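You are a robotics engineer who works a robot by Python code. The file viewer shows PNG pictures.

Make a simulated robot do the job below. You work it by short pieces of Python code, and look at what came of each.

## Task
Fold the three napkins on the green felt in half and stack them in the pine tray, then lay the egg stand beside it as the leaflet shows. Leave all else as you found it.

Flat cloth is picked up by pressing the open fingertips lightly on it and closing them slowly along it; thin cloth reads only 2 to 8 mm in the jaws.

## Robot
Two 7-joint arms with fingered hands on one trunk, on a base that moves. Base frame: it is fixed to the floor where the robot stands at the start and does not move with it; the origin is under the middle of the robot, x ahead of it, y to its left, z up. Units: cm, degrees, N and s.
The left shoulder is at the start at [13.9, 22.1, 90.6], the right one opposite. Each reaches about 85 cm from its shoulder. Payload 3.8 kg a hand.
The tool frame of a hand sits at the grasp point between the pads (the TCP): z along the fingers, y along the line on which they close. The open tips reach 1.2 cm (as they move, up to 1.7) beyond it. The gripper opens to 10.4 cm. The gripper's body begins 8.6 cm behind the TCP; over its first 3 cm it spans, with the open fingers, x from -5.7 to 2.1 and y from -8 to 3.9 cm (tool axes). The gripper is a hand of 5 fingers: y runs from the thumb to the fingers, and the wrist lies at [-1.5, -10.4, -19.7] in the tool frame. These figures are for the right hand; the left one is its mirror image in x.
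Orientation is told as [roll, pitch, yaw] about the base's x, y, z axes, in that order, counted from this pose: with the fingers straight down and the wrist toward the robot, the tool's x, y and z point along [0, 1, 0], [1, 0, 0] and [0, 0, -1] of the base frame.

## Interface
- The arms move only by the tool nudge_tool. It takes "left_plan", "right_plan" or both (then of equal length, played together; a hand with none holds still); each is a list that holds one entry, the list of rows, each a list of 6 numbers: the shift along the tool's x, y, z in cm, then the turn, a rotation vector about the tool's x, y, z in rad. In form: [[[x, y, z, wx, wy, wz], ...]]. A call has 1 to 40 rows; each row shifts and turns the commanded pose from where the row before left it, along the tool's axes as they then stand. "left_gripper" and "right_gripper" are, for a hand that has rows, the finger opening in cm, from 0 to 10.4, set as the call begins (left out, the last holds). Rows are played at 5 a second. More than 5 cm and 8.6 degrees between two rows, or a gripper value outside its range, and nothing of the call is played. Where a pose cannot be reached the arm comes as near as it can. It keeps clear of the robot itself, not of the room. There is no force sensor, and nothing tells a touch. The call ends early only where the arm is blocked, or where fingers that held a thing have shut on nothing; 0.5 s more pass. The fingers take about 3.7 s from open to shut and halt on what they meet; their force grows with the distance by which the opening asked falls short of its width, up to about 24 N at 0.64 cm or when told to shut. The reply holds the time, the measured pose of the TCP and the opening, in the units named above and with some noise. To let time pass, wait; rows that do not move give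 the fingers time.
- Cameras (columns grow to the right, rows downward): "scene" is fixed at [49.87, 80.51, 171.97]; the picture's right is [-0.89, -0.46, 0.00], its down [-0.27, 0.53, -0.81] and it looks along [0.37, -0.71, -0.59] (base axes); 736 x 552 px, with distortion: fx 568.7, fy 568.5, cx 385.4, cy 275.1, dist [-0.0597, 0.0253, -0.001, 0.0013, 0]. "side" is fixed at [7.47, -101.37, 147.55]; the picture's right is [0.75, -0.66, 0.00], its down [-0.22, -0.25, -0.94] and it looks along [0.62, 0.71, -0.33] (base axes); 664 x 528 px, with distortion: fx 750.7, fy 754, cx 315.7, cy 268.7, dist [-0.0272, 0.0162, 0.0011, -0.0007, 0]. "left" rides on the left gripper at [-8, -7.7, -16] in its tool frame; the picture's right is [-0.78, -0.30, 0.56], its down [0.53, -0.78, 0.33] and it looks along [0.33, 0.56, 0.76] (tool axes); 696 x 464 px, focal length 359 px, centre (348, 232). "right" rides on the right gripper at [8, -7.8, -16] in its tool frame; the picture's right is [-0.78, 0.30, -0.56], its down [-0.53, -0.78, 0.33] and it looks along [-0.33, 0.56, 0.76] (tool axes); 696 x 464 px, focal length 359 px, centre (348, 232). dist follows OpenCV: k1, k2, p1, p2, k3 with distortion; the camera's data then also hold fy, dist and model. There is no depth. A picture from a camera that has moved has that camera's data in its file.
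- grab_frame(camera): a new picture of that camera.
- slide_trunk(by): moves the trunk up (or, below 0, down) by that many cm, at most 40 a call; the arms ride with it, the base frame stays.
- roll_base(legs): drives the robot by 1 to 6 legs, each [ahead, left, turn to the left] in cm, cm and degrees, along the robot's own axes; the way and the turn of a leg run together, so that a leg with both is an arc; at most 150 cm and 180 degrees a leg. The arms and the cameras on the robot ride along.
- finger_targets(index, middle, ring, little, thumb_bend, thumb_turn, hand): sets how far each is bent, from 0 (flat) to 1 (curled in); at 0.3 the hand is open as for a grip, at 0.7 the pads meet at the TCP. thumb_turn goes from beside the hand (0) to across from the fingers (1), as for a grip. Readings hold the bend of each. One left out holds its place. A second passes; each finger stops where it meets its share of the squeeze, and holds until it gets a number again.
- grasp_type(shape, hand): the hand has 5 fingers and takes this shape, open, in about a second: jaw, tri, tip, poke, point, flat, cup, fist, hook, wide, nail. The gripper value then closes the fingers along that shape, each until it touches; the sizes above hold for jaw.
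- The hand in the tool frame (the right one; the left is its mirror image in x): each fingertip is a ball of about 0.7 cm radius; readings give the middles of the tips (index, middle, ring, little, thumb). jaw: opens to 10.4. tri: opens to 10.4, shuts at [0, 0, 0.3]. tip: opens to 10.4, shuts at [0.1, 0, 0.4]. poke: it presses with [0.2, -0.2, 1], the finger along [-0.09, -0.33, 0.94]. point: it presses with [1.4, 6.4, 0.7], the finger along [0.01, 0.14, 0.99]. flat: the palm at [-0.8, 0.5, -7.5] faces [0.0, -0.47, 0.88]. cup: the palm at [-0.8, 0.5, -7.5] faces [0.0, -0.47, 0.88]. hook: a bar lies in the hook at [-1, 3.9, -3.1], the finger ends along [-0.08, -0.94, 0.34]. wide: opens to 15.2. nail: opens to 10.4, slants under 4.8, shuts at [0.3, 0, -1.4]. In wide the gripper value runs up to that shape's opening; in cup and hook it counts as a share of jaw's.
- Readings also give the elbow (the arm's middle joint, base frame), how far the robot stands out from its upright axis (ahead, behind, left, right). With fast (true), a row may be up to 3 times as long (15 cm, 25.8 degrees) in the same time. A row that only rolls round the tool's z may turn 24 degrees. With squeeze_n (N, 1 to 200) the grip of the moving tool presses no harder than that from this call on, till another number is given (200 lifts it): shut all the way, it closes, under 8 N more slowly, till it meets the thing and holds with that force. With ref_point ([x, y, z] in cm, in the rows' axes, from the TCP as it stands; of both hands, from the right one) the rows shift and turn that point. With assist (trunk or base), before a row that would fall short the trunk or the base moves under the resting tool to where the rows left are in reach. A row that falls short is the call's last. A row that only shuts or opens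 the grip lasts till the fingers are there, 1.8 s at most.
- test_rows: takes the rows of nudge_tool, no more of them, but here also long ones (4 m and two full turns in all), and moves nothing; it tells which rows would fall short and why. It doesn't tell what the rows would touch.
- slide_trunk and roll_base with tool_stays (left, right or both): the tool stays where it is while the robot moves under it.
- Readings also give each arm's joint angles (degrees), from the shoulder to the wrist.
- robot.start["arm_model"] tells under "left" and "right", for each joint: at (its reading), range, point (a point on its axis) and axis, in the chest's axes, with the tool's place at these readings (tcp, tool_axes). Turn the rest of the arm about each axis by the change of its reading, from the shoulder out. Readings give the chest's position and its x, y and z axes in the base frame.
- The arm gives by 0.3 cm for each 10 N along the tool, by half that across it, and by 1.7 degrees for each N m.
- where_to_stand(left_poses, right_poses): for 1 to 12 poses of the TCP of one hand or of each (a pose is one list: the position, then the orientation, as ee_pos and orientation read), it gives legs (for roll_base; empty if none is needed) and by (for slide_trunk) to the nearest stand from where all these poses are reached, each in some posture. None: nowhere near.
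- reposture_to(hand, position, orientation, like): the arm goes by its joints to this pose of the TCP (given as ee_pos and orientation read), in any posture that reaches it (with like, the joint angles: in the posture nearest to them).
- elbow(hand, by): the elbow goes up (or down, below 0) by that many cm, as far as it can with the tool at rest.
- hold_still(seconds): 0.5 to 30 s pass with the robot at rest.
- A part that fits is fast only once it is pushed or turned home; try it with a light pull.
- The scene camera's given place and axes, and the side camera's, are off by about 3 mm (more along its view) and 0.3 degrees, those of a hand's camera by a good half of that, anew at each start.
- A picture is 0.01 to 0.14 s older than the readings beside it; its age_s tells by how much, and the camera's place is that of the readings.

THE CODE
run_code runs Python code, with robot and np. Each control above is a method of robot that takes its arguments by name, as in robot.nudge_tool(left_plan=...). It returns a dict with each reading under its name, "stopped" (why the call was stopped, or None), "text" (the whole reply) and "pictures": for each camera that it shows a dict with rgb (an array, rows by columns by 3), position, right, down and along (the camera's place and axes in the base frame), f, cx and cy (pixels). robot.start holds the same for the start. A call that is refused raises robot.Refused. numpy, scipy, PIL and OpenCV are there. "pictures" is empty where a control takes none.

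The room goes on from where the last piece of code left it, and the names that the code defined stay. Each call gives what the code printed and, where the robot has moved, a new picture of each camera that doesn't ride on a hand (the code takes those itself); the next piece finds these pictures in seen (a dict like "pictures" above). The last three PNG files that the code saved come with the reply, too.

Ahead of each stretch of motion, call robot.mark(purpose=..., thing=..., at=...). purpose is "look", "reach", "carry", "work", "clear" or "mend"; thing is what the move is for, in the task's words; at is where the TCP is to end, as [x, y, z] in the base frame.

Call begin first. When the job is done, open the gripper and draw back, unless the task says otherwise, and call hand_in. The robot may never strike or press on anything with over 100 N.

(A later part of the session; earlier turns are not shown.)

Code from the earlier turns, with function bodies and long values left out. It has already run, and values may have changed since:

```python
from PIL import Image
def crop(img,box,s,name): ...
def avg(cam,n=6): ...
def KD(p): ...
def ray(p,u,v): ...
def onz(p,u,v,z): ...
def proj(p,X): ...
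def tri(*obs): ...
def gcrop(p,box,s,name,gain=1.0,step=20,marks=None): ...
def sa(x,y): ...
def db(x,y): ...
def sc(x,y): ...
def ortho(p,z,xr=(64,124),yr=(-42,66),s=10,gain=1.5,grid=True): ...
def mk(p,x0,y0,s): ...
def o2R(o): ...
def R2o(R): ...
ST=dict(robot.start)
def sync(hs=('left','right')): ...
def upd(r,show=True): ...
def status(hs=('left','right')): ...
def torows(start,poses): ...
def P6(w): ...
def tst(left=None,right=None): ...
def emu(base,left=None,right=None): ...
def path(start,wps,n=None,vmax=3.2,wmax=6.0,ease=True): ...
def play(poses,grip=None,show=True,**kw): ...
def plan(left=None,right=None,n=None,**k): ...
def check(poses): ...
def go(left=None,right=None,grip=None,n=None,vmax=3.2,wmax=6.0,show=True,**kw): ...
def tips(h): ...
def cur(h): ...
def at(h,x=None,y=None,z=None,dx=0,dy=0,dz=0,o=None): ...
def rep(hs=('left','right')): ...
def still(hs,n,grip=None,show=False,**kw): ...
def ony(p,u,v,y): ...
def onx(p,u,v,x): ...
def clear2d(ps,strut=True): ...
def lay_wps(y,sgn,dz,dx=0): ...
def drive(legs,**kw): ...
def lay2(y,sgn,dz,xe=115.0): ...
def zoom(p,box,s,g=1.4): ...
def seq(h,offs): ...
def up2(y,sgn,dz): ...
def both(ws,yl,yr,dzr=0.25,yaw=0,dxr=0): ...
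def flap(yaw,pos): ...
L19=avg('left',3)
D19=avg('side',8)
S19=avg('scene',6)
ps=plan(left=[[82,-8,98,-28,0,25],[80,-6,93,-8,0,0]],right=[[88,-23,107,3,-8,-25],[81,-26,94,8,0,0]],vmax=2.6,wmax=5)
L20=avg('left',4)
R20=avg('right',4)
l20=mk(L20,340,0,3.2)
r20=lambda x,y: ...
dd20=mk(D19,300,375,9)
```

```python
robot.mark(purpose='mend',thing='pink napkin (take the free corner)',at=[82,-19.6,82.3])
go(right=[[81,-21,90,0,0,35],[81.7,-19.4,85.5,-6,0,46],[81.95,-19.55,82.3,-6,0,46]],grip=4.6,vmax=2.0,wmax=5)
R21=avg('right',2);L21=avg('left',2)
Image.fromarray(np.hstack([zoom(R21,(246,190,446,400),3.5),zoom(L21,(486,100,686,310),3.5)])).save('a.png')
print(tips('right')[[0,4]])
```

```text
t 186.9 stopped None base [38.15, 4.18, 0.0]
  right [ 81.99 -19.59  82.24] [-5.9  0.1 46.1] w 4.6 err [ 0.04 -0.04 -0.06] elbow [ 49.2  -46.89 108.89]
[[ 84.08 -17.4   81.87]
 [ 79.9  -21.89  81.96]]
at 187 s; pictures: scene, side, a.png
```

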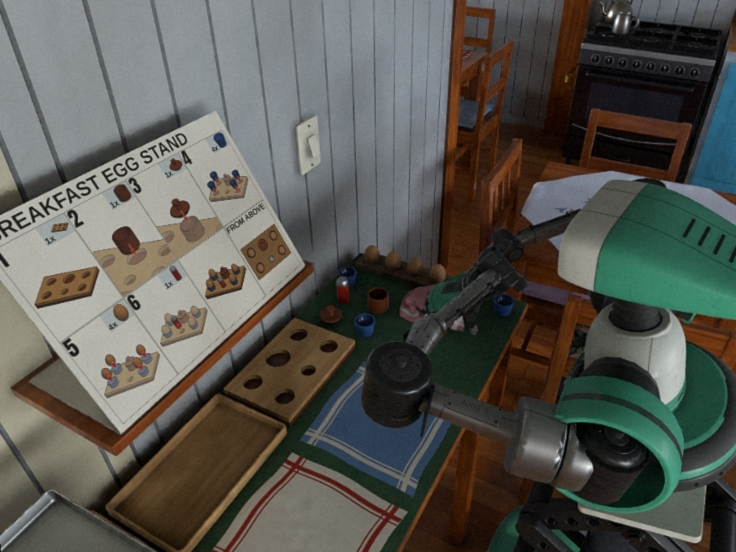

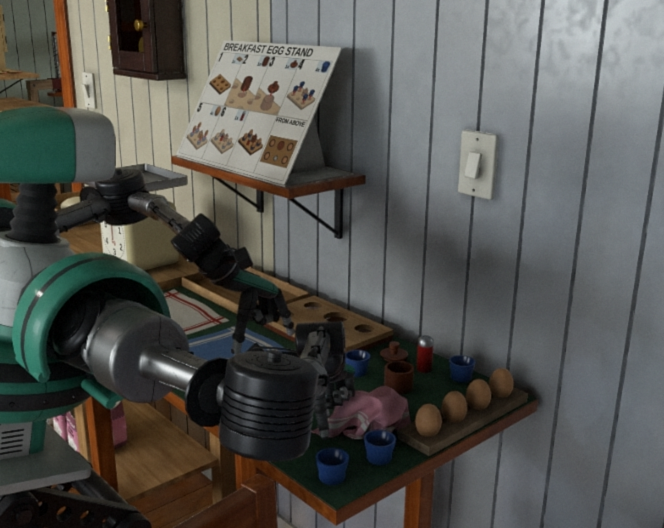

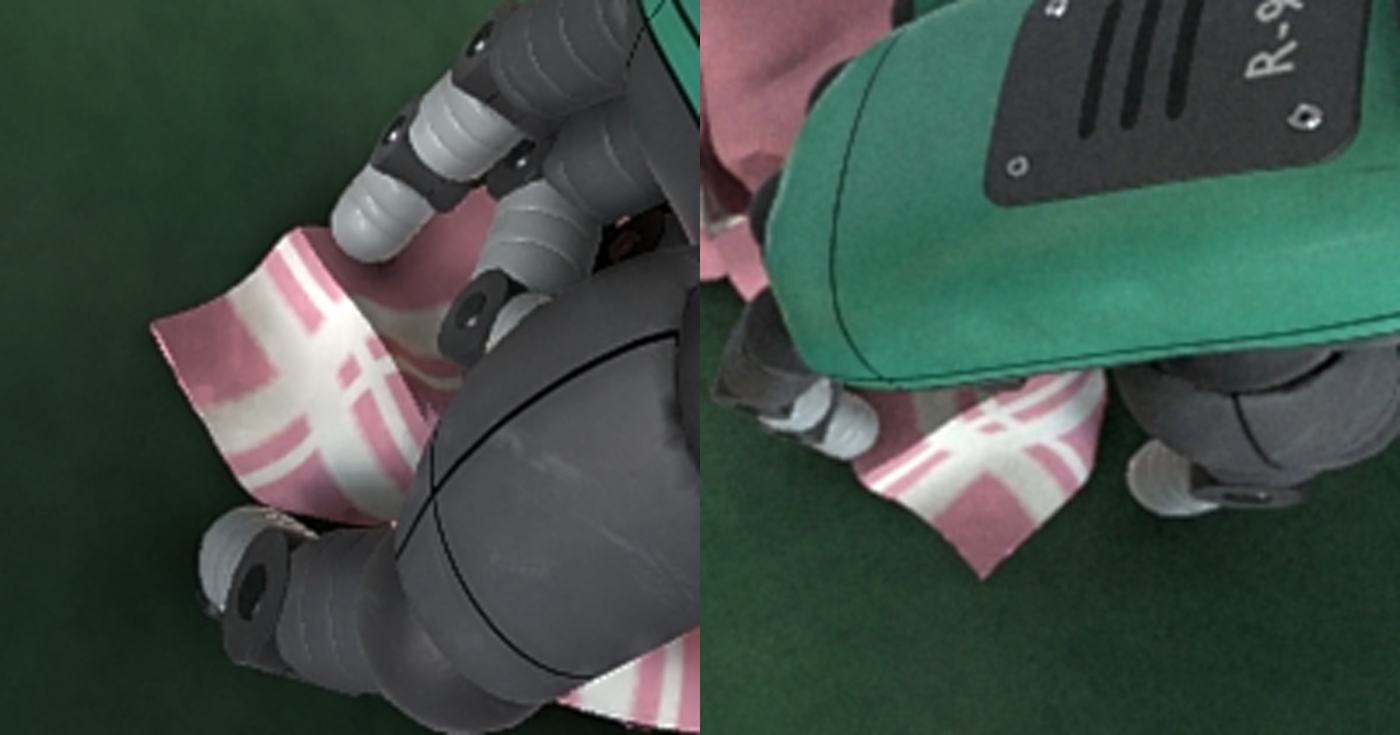

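```python
play({'right':seq('right',[(0,0,-0.2),(0,0,-0.4)]+[(0,0,-0.45)]*9)},grip=0,show=False,squeeze_n=12);rep(['right'])
R21=avg('right',2);L21=avg('left',2)
Image.fromarray(np.hstack([zoom(R21,(246,190,446,400),3.5),zoom(L21,(486,100,686,310),3.5)])).save('a.png')
print(ST['right_fingertips'])
```

```text
r cmdz 81.85 err [ 0.08 -0.07  0.03] oerr [0.1 0.  0.1] w 0.0 [ 0.1   0.56  0.46 -0.91 -0.33 -4.88  0.02 -0.67  0.39]
[[0.1, 0.56, 0.46], [-0.91, -0.33, -4.88], [-2.48, -0.71, -5.63], [-3.69, -0.81, -6.26], [0.02, -0.67, 0.39]]
at 190 s; pictures: scene, side, a.png
```

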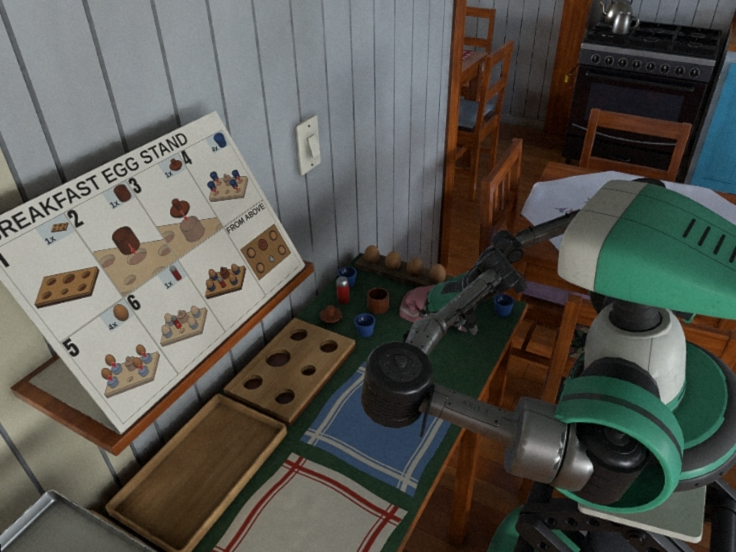

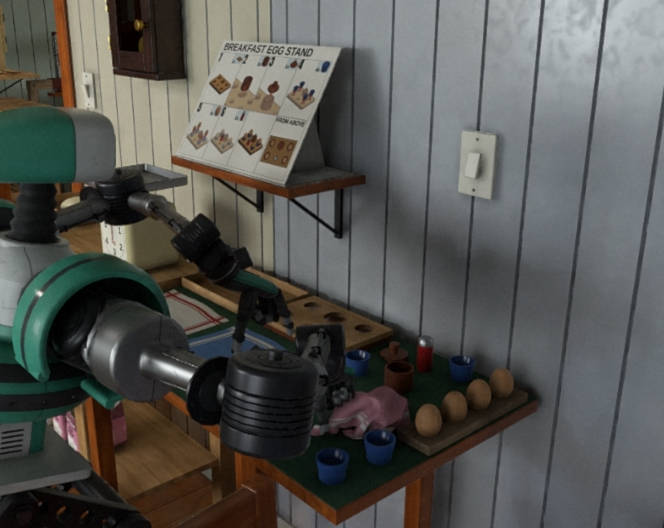

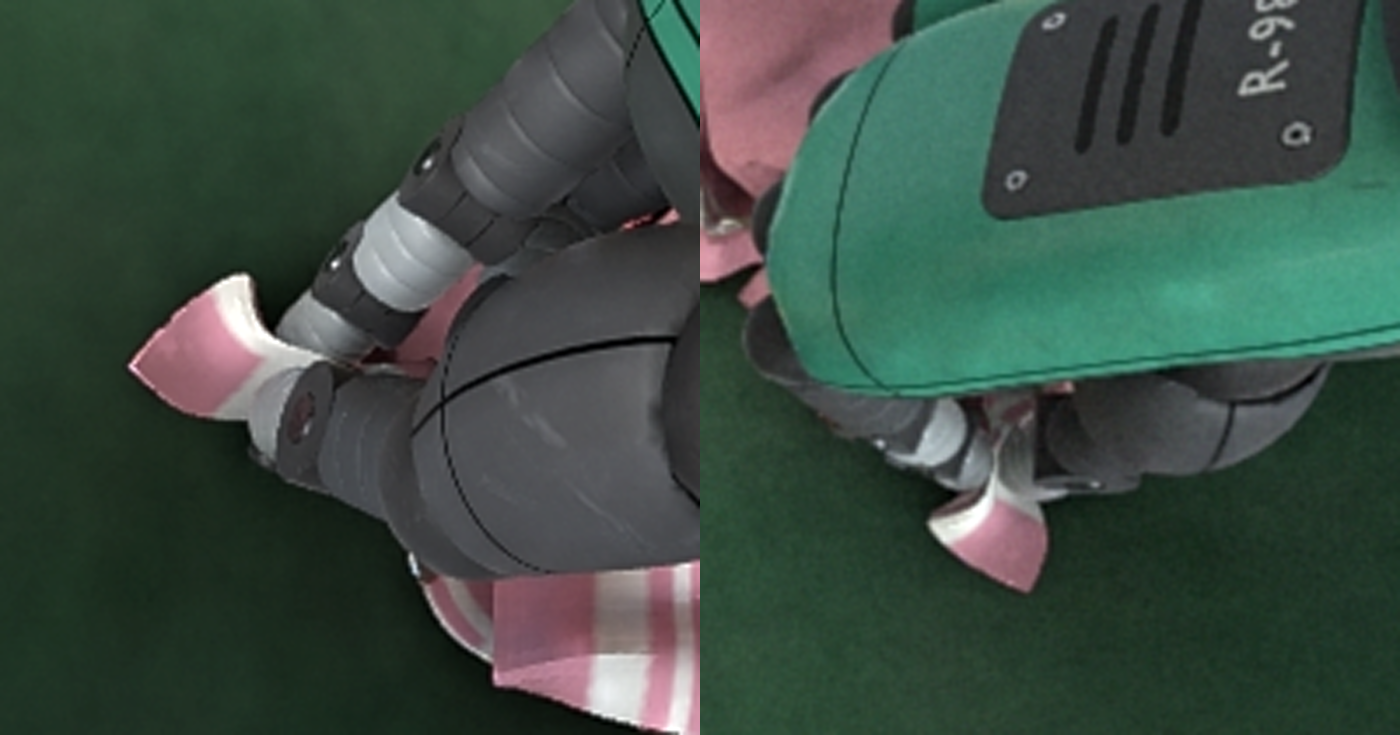

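```python
robot.mark(purpose='mend',thing='pink napkin (hang it free, take a second corner)',at=[85,-17,113])
ps=plan(left=[[80,-1,96,-28,0,3],[82,0,99,-52,0,8]],right=[[82.5,-19.5,90,8,0,42],[84.5,-19,102,24,0,30],[85,-17,113,32,0,15]],vmax=2.0,wmax=4)
assert check(ps)
play(ps,grip={'left':3.0})
upd(robot.hold_still(seconds=1.0),False)
L22=avg('left',3);R22=avg('right',3);S22=avg('scene',2);D22=avg('side',3)
Image.fromarray(np.vstack([zoom(L22,(0,0,696,464),1.4,1.4),zoom(R22,(0,0,696,464),1.4,1.4)])).save('a.png')
gcrop(D22,(260,230,420,430),4.5,'b.png',1.6)
print(ST['right_fingertips'])
```

```text
t 194.7 stopped None base [38.15, 4.18, 0.0]
  left [82.03 -0.08 99.  ] [-51.9   0.    7.9] w 2.89 err [ 0.03 -0.08 -0.  ] elbow [ 65.79  47.2  105.8 ]
  right [ 85.03 -17.09 112.96] [31.9  0.  15.2] w 0.0 err [ 0.03 -0.09 -0.04] elbow [ 50.51 -45.1  117.4 ]
[[0.1, 0.56, 0.46], [-0.88, -0.16, -5.77], [-2.45, -0.36, -6.63], [-3.66, -0.49, -7.04], [0.02, -0.67, 0.39]]
at 202 s; pictures: scene, side, a.png, b.png
```

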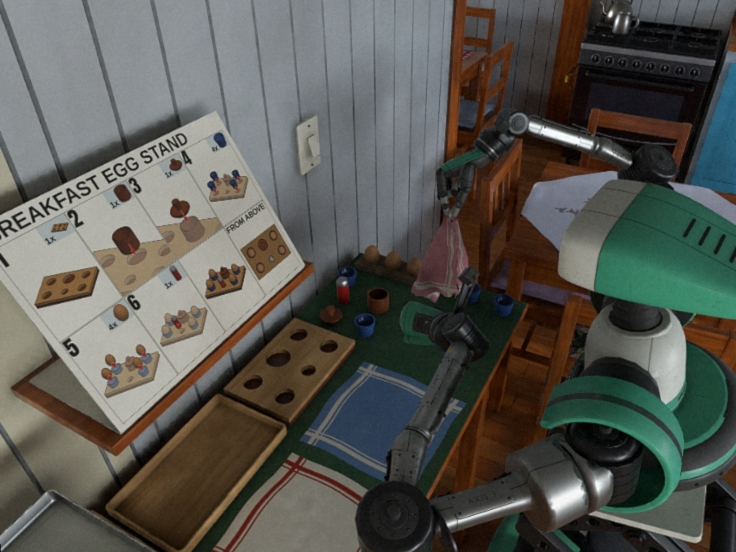

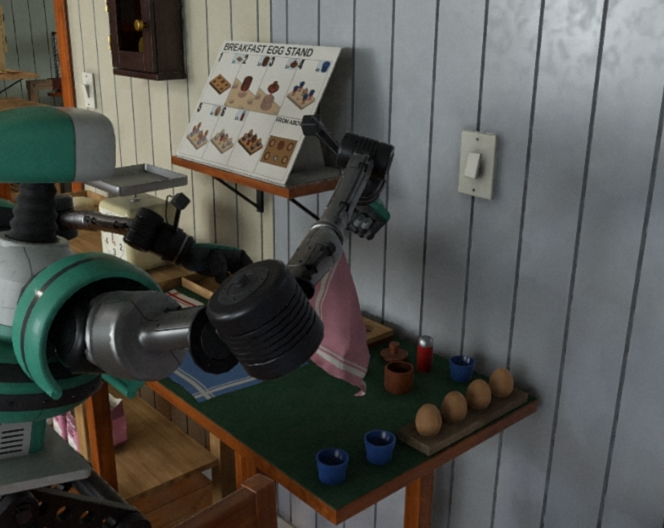

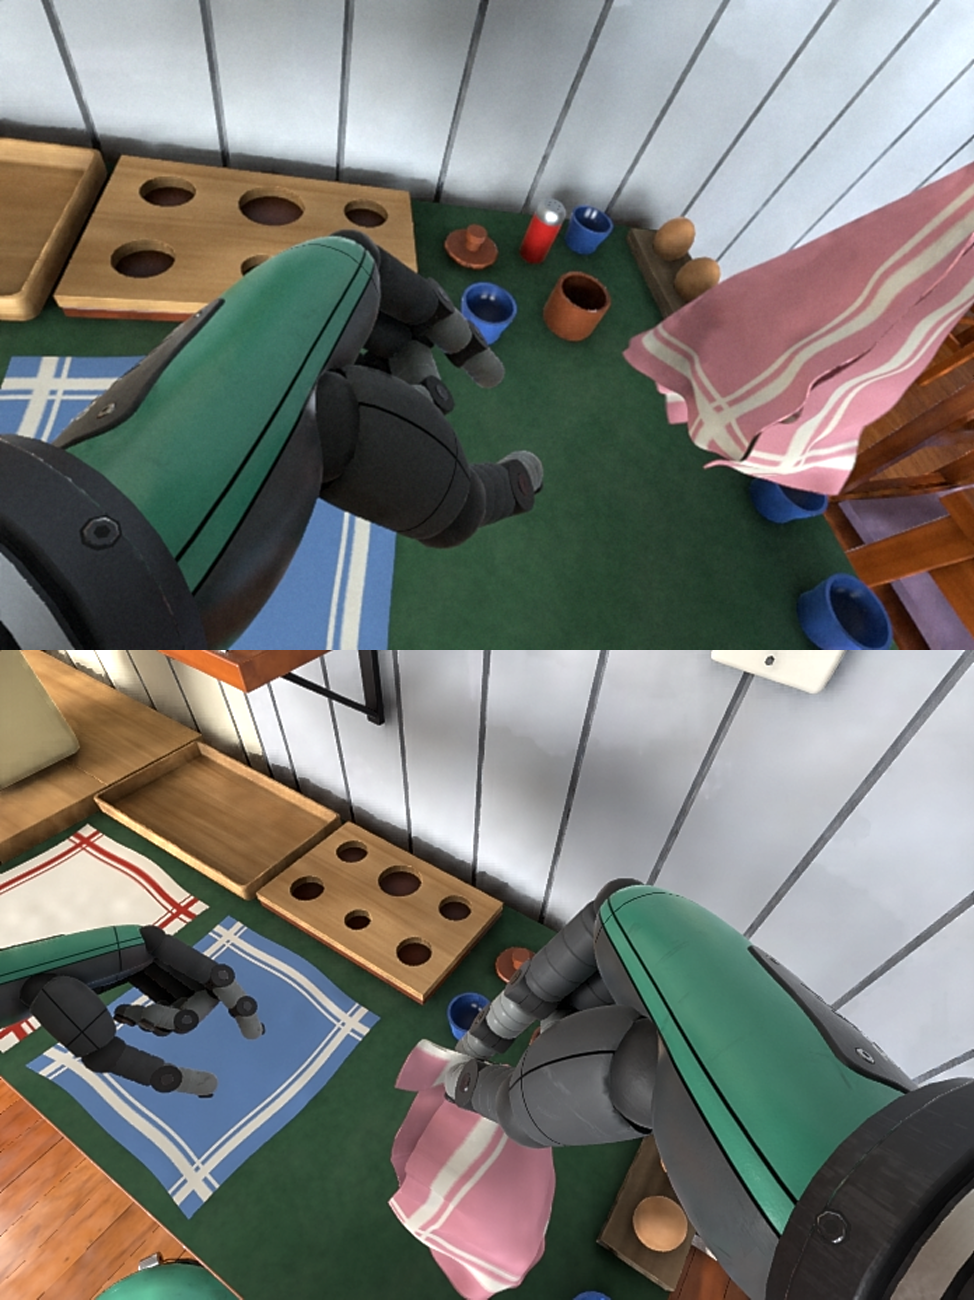

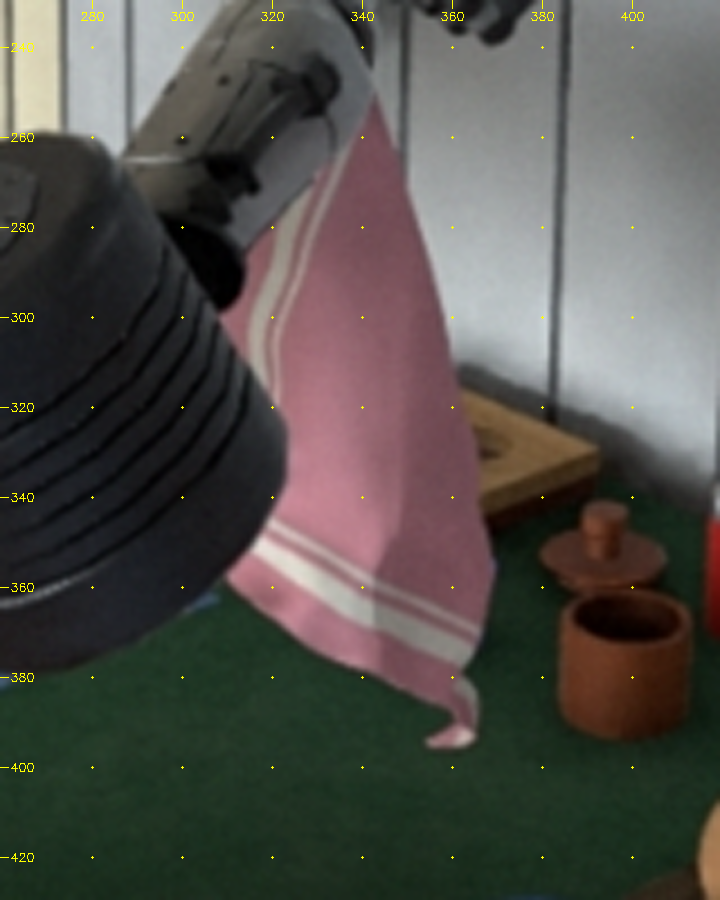

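```python
gcrop(L22,(440,210,660,370),5.5,'a.png',1.3)
gcrop(R22,(260,320,420,464),6,'b.png',1.3)
S22=avg('scene',5)
gcrop(S22,(400,205,485,315),9,'c.png',1.8,step=10)
```

```text
at 205 s; pictures: a.png, b.png, c.png
```

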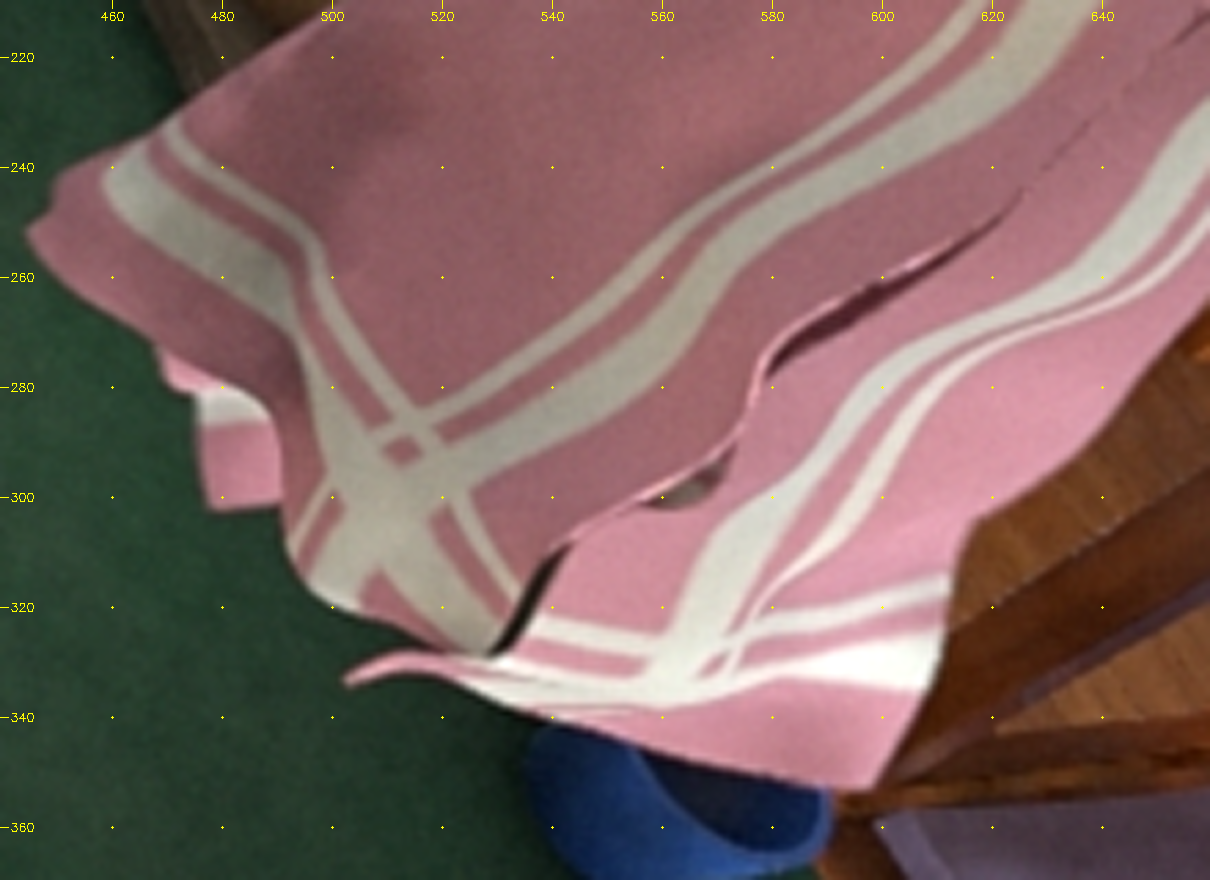

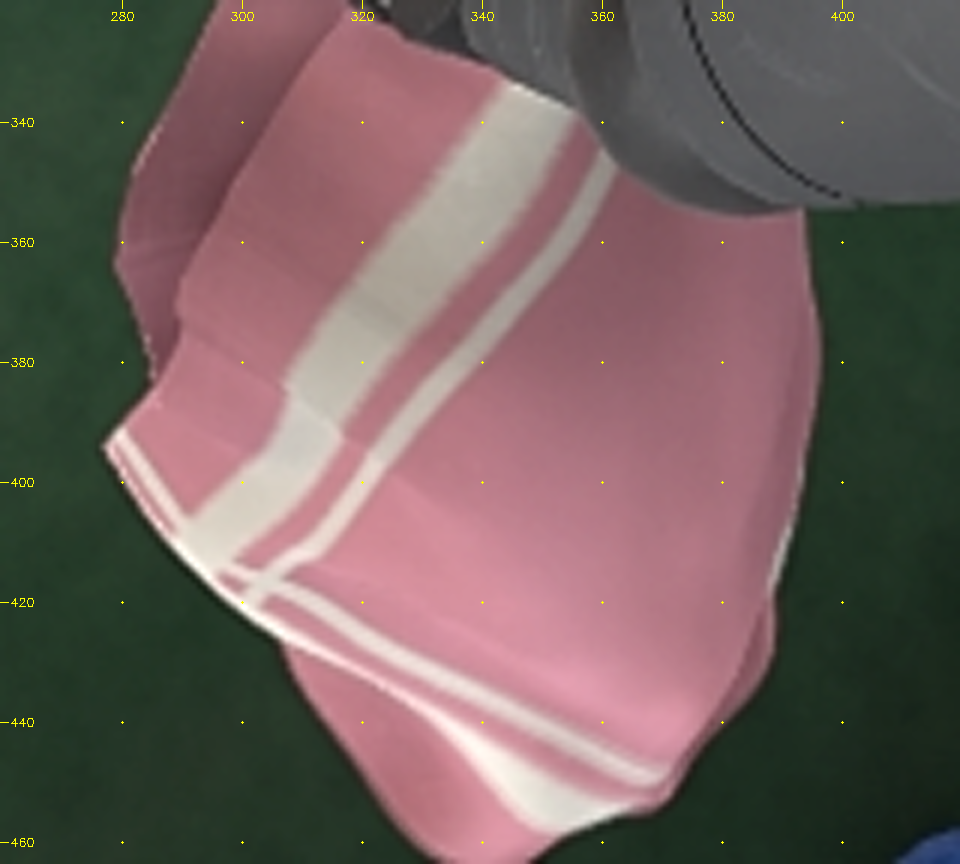

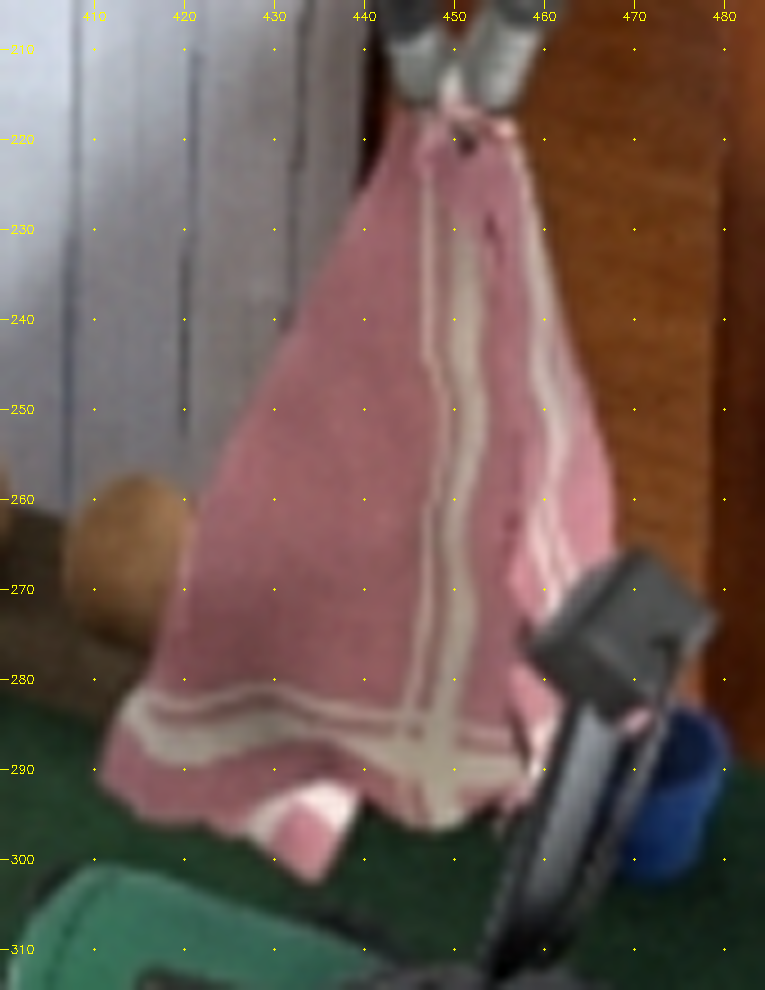

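```python
print('near cross',tri((L22,564,328),(R22,294,412)))
print('near thin cross',tri((L22,574,324),(R22,303,416)))
print('near edge thin',tri((L22,534,324),(R22,279,392)))
print('near corner',tri((L22,502,334),(S22,455,296.5)))
print('near bottom',tri((L22,597,353),(R22,335,464)))
print('far cross',tri((L22,508,302),(S22,448,290)))
print('far thin cross',tri((L22,514,287),(S22,444.5,285)))
print('far edge thin',tri((L22,534,318),(S22,457,286.5)))
print('far bottom',tri((L22,498,317),(S22,447,296.5)))
print('far left bulge',tri((L22,444,251),(S22,410.5,291)))
print('diag corner',tri((L22,478,302),(S22,434,302.5),(D22,354,394)))
print(tips('right')[[0,4]])
```

```text
near cross (array([ 80.59, -16.21,  96.5 ]), [0.1, 0.1])
near thin cross (array([ 80.75, -17.06,  96.72]), [0.11, 0.11])
near edge thin (array([ 81.15, -14.1 ,  96.21]), [0.08, 0.08])
near corner (array([ 80.75, -11.18,  96.05]), [0.03, 0.03])
near bottom (array([ 79.47, -21.28,  93.87]), [0.11, 0.11])
far cross (array([ 83.45, -13.77,  95.16]), [0.07, 0.07])
far thin cross (array([ 84.84, -15.18,  95.08]), [0.03, 0.03])
far edge thin (array([ 81.29, -13.42,  97.07]), [0.0, 0.0])
far bottom (array([ 84.14, -15.8 ,  91.48]), [0.11, 0.11])
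far left bulge (array([ 92.59, -14.65,  90.19]), [0.62, 0.62])
diag corner (array([ 88.62, -19.8 ,  85.  ]), [0.23, 0.29, 0.5])
[[ 85.48 -16.64 112.58]
 [ 84.32 -17.06 112.6 ]]
at 205 s; pictures: none, as the robot has not moved
```

```python
print(L22['position'],R22['position'])
E=np.array([81.15,-14.1,96.21]);Cx=np.array([80.59,-16.21,96.3])
for z in np.arange(96,91,-0.5):
    X=onz(L22,502,334,z); print(X,'to edge pt %.2f to cross %.2f'%(np.linalg.norm(X-E),np.linalg.norm(X-Cx)),'R',proj(R22,X)[0].round(),'S',proj(S22,X)[0].round(1))
for nm,q in [('far cross',(508,302)),('far edge thin',(534,318)),('far edge thick',(528,328)),('far bottom',(498,317))]:
    print(nm,[onz(L22,*q,z) for z in (95,94,93,92)])
for q in [(279,363),(283,347),(286,382)]: print('far edge in R',[onz(R22,*q,z) for z in (106,103,100,97)])
```

```text
[ 73.24   6.39 115.21] [ 77.95 -20.81 130.76]
[ 80.74 -11.22  96.  ] to edge pt 2.91 to cross 5.00 R [252. 377.] S [455.2 296.7]
[ 80.93 -11.68  95.5 ] to edge pt 2.53 to cross 4.61 R [258. 379.] S [455. 297.]
[ 81.13 -12.14  95.  ] to edge pt 2.30 to cross 4.30 R [264. 381.] S [454.8 297.4]
[ 81.32 -12.6   94.5 ] to edge pt 2.28 to cross 4.10 R [270. 384.] S [454.6 297.8]
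[ 81.52 -13.06  94.  ] to edge pt 2.47 to cross 4.01 R [275. 386.] S [454.4 298.2]
[ 81.71 -13.52  93.5 ] to edge pt 2.83 to cross 4.04 R [281. 388.] S [454.2 298.5]
[ 81.91 -13.98  93.  ] to edge pt 3.30 to cross 4.20 R [286. 390.] S [454.  298.9]
[ 82.1  -14.43  92.5 ] to edge pt 3.84 to cross 4.46 R [292. 392.] S [453.8 299.2]
[ 82.3  -14.89  92.  ] to edge pt 4.43 to cross 4.81 R [297. 394.] S [453.6 299.6]
[ 82.49 -15.35  91.5 ] to edge pt 5.05 to cross 5.23 R [302. 396.] S [453.4 299.9]
far cross [array([ 83.6, -14. ,  95. ]), array([ 84.12, -15.01,  94.  ]), array([ 84.63, -16.02,  93.  ]), array([ 85.14, -17.03,  92.  ])]
far edge thin [array([ 82.21, -15.68,  95.  ]), array([ 82.66, -16.77,  94.  ]), array([ 83.1 , -17.86,  93.  ]), array([ 83.54, -18.95,  92.  ])]
far edge thick [array([ 81.46, -14.66,  95.  ]), array([ 81.86, -15.7 ,  94.  ]), array([ 82.27, -16.74,  93.  ]), array([ 82.68, -17.78,  92.  ])]
far bottom [array([ 82.42, -12.46,  95.  ]), array([ 82.87, -13.39,  94.  ]), array([ 83.33, -14.32,  93.  ]), array([ 83.78, -15.26,  92.  ])]
far edge in R [array([ 81.58, -14.9 , 106.  ]), array([ 82.02, -14.18, 103.  ]), array([ 82.47, -13.47, 100.  ]), array([ 82.91, -12.75,  97.  ])]
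far edge in R [array([ 82.56, -14.46, 106.  ]), array([ 83.12, -13.69, 103.  ]), array([ 83.68, -12.92, 100.  ]), array([ 84.23, -12.15,  97.  ])]
far edge in R [array([ 80.9 , -16.02, 106.  ]), array([ 81.26, -15.43, 103.  ]), array([ 81.61, -14.85, 100.  ]), array([ 81.97, -14.27,  97.  ])]
at 205 s; pictures: none, as the robot has not moved
```

```python
G=np.array([81.0,-15.7,95.6]); OL=[-58,0,-8]; Rl=o2R(OL)
go(left=[list(G-5.0*Rl[:,2])+OL],grip=2.2,vmax=2.0)
L23=avg('left',3);R23=avg('right',3)
gcrop(L23,(290,190,520,400),4.5,'a.png',1.4)
gcrop(R23,(190,300,400,464),5,'b.png',1.3)
print(tips('left')[[0,4]],tips('right')[[0,4]])
```

```text
t 207.1 stopped None base [38.15, 4.18, 0.0]
  left [ 81.64 -11.62  98.23] [-57.9   0.2  -8.2] w 2.24 err [ 0.05 -0.12 -0.02] elbow [ 71.1   39.8  103.71]
[[ 83.34 -12.18  98.14]
 [ 79.72 -11.65  98.08]] [[ 85.49 -16.63 112.59]
 [ 84.33 -17.05 112.61]]
at 207 s; pictures: scene, side, a.png, b.png
```

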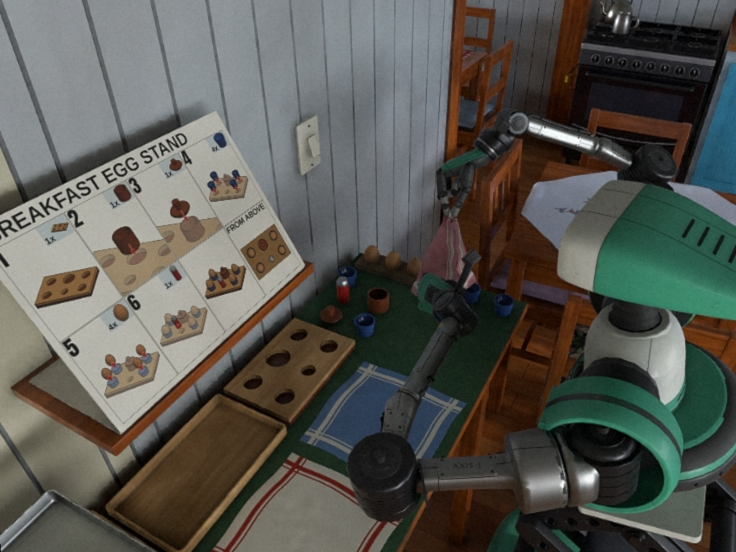

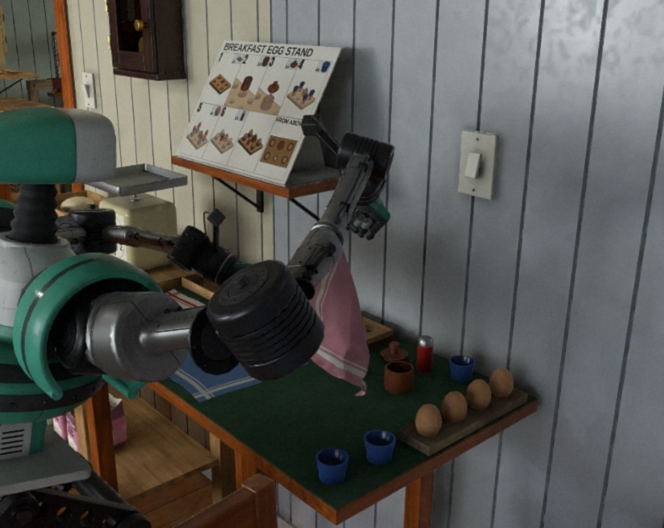

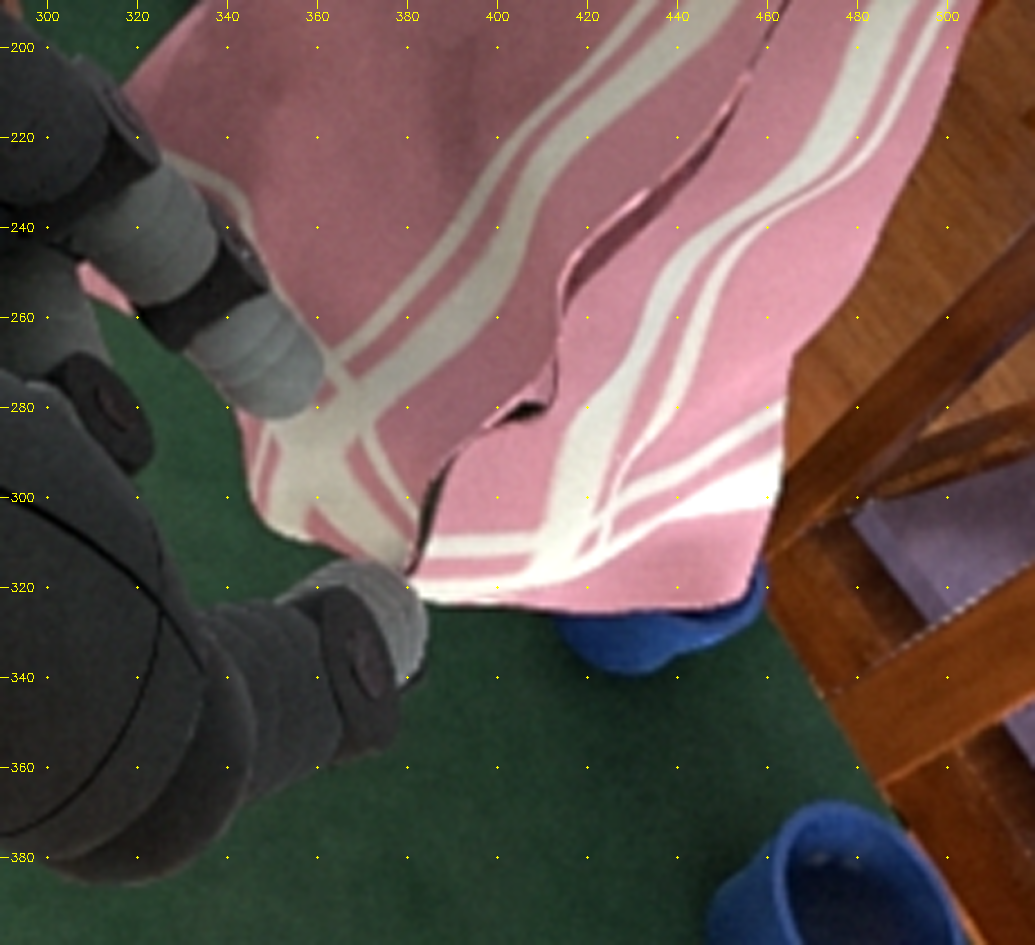

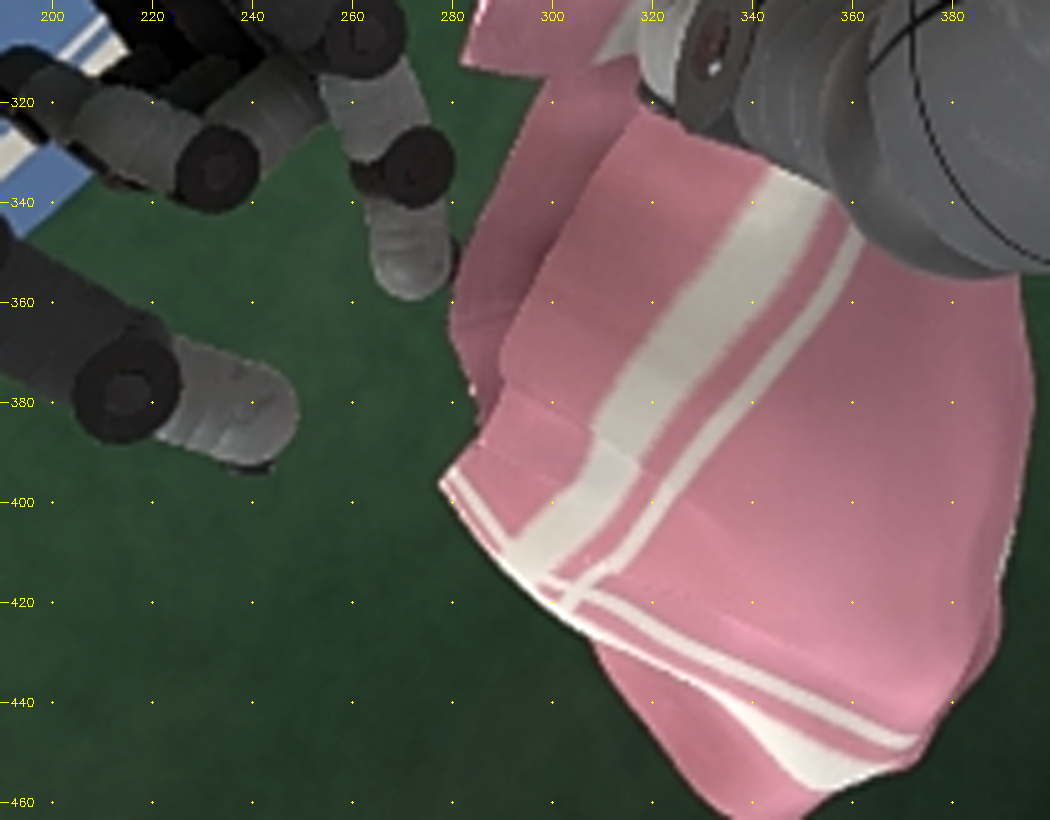

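```python
print('near edge thin',tri((L23,384,311),(R23,280,394)))
print('near thin cross',tri((L23,423,305),(R23,305,417)))
print('far edge thin',tri((L22,534,318),(L23,381,301)))
print('far thin cross',tri((L22,514,287),(L23,364,271)))
print('far bottom thin',tri((L22,493,310),(L23,346,295)))
print('far thick edge',tri((L22,528,328),(L23,380,317)))
```

```text
near edge thin (array([ 81.03, -14.34,  96.49]), [0.06, 0.06])
near thin cross (array([ 80.7 , -17.26,  96.58]), [0.0, 0.0])
far edge thin (array([ 82.21, -15.54,  95.13]), [0.05, 0.05])
far thin cross (array([ 85.34, -16.29,  94.06]), [0.1, 0.1])
far bottom thin (array([ 84.88, -15.77,  91.25]), [0.08, 0.08])
far thick edge (array([ 81.68, -15.54,  94.17]), [0.12, 0.12])
at 207 s; pictures: none, as the robot has not moved
```

```python
go(left=[[80.9,-15.7,96.1]+OL],n=6,show=False)
L24=avg('left',1);R24=avg('right',1)
go(left=[at('left',dx=-1.1)],n=3,show=False)
L25=avg('left',1);R25=avg('right',1)
Image.fromarray(np.vstack([np.hstack([zoom(L24,(290,220,450,380),4),zoom(R24,(220,304,380,464),4)]),np.hstack([zoom(L25,(290,220,450,380),4),zoom(R25,(220,304,380,464),4)])])).save('a.png')
```

```text
at 212 s; pictures: scene, side, a.png
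```

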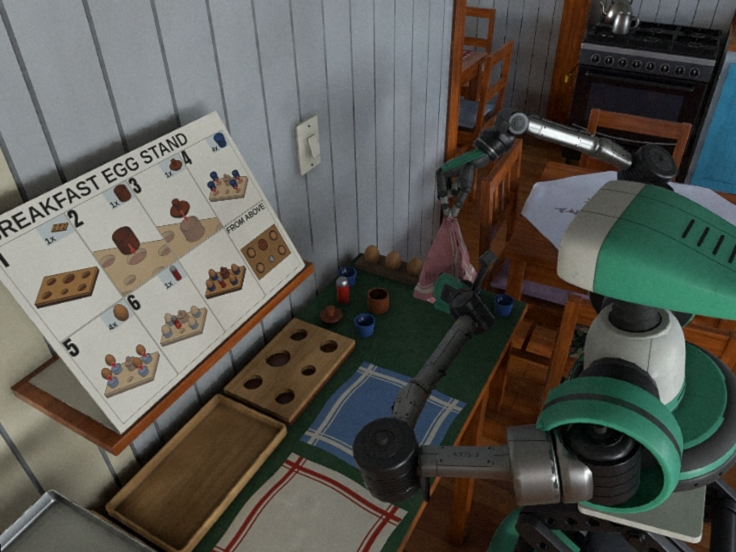

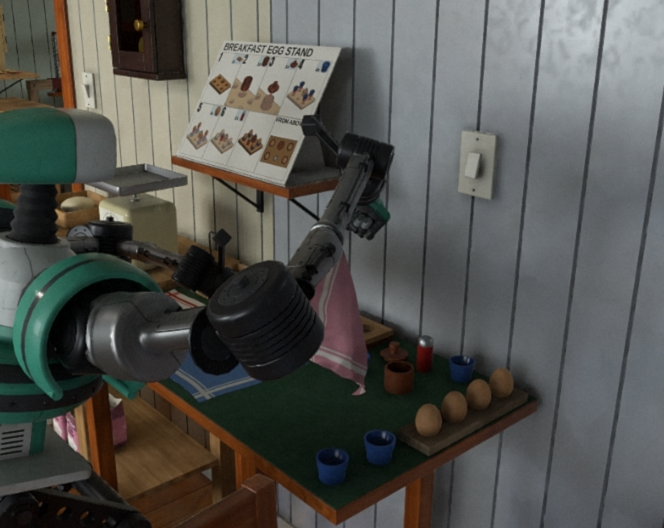

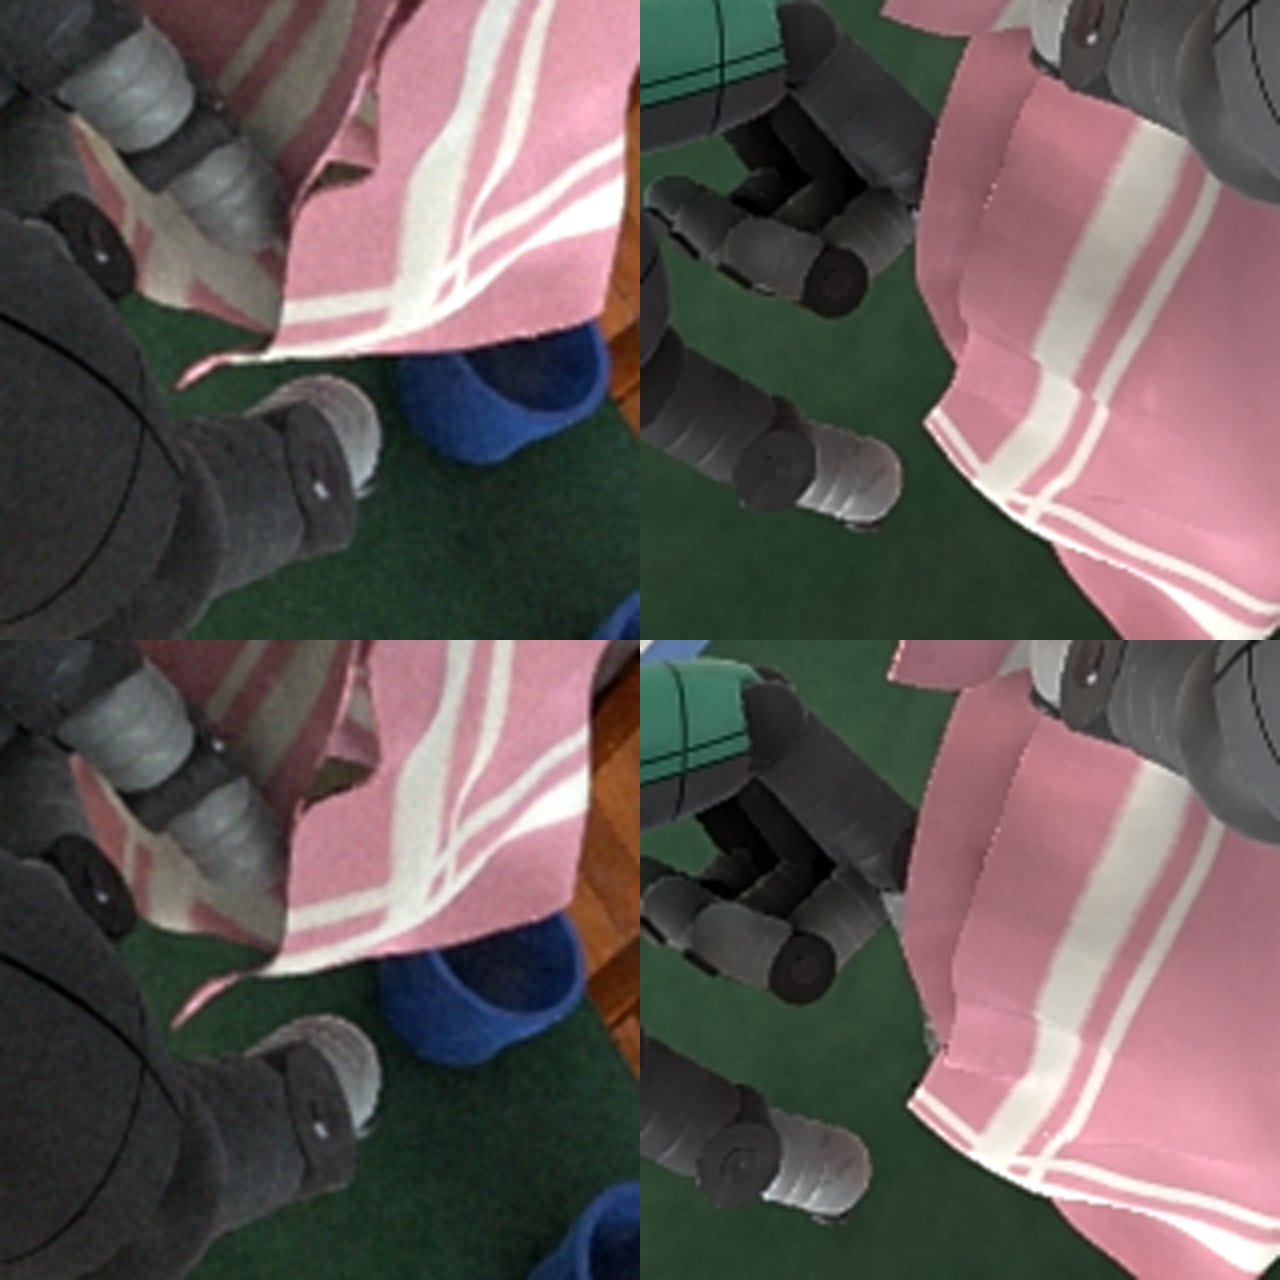

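```python
L25=avg('left',4);R25=avg('right',4)
gcrop(L25,(310,220,430,340),8,'a.png',1.5,step=10)
gcrop(R25,(240,360,350,460),8,'b.png',1.3,step=10)
print(tips('left')[[0,4]],cur('left'))
```

```text
[[ 81.53 -16.35  95.96]
 [ 77.91 -15.82  95.9 ]] [np.float64(79.80000000000001), np.float64(-15.7), np.float64(96.1), np.float64(-58.00000000000001), np.float64(1.2722218725854067e-14), np.float64(-7.999999999999998)]
at 212 s; pictures: a.png, b.png
```

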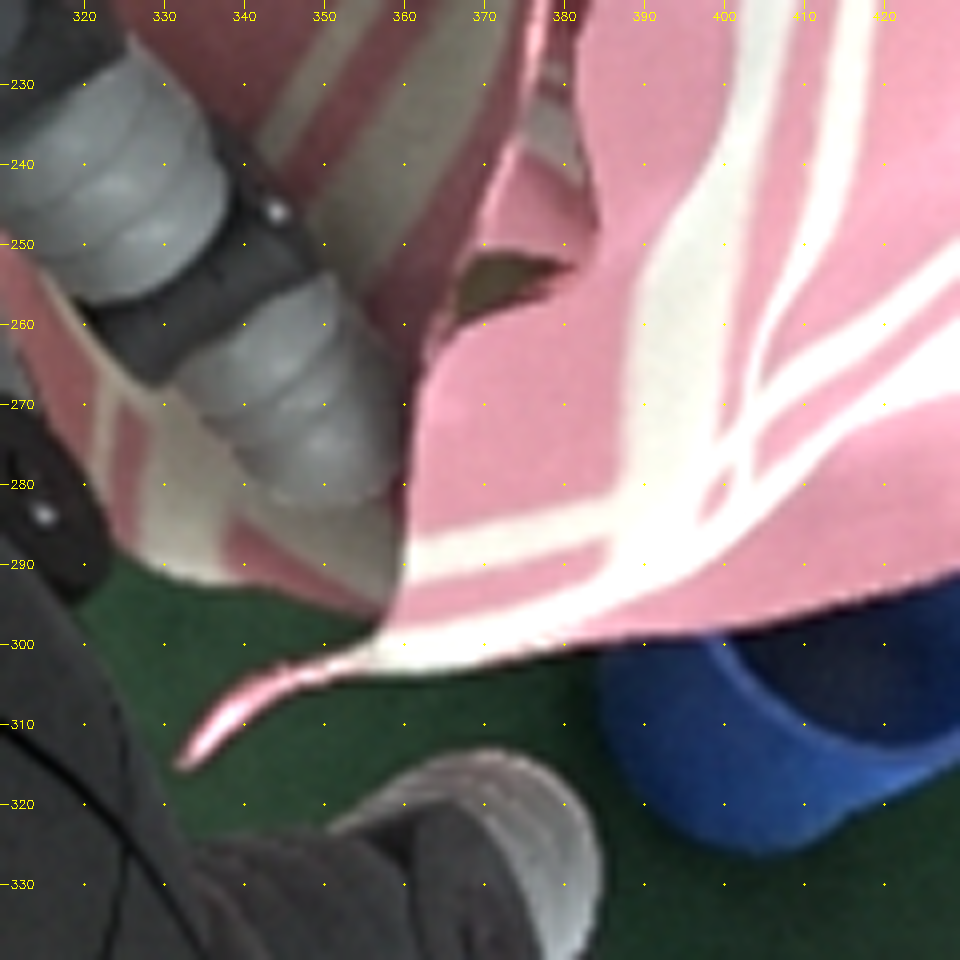

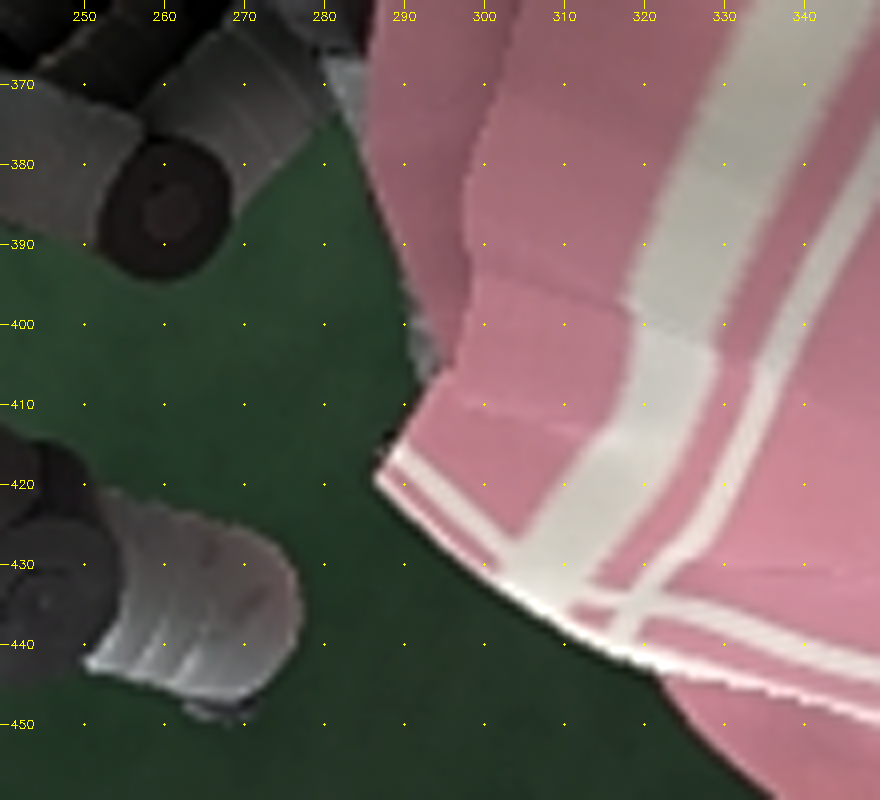

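```python
print('edge thin',tri((L25,360,290),(R25,289,416)))
print('edge thick',tri((L25,356,301),(R25,286.5,419.5)))
print('tip?',tri((L25,332,315),(R25,286.5,415)))
print('thin cross',tri((L25,401,276),(R25,319.5,434.5)))
print('edge up',tri((L25,363,263),(R25,296.5,407)))
for z in (95,94,93,92): print(onz(L25,332,315,z),proj(R25,onz(L25,332,315,z))[0])
T=tips('left')[[0,4]]; print(proj(L25,T),proj(R25,T))
```

```text
edge thin (array([ 80.02, -16.08,  96.49]), [0.0, 0.0])
edge thick (array([ 79.73, -15.97,  95.84]), [0.0, 0.0])
tip? (array([ 80.13, -15.45,  93.74]), [0.0, 0.0])
thin cross (array([ 80.26, -19.06,  96.57]), [0.04, 0.04])
edge up (array([ 80.91, -16.3 ,  97.59]), [0.09, 0.09])
[ 79.66 -14.74  95.  ] [275.69 413.07]
[ 80.04 -15.3   94.  ] [284.33 414.54]
[ 80.41 -15.87  93.  ] [292.52 415.94]
[ 80.79 -16.43  92.  ] [300.3  417.27]
[[348.86 271.34]
 [369.4  331.85]] [[302.49 402.77]
 [271.39 438.81]]
at 212 s; pictures: none, as the robot has not moved
```

```python
go(left=[[80.6,-14.5,94.9]+OL],n=6,show=False)
L26=avg('left',3);R26=avg('right',3)
gcrop(L26,(310,220,430,340),8,'a.png',1.5,step=10)
gcrop(R26,(230,350,350,460),8,'b.png',1.3,step=10)
print(tips('left')[[0,4]])
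```

```text
[[ 82.33 -15.16  94.74]
 [ 78.71 -14.63  94.68]]
at 217 s; pictures: scene, side, a.png, b.png
```

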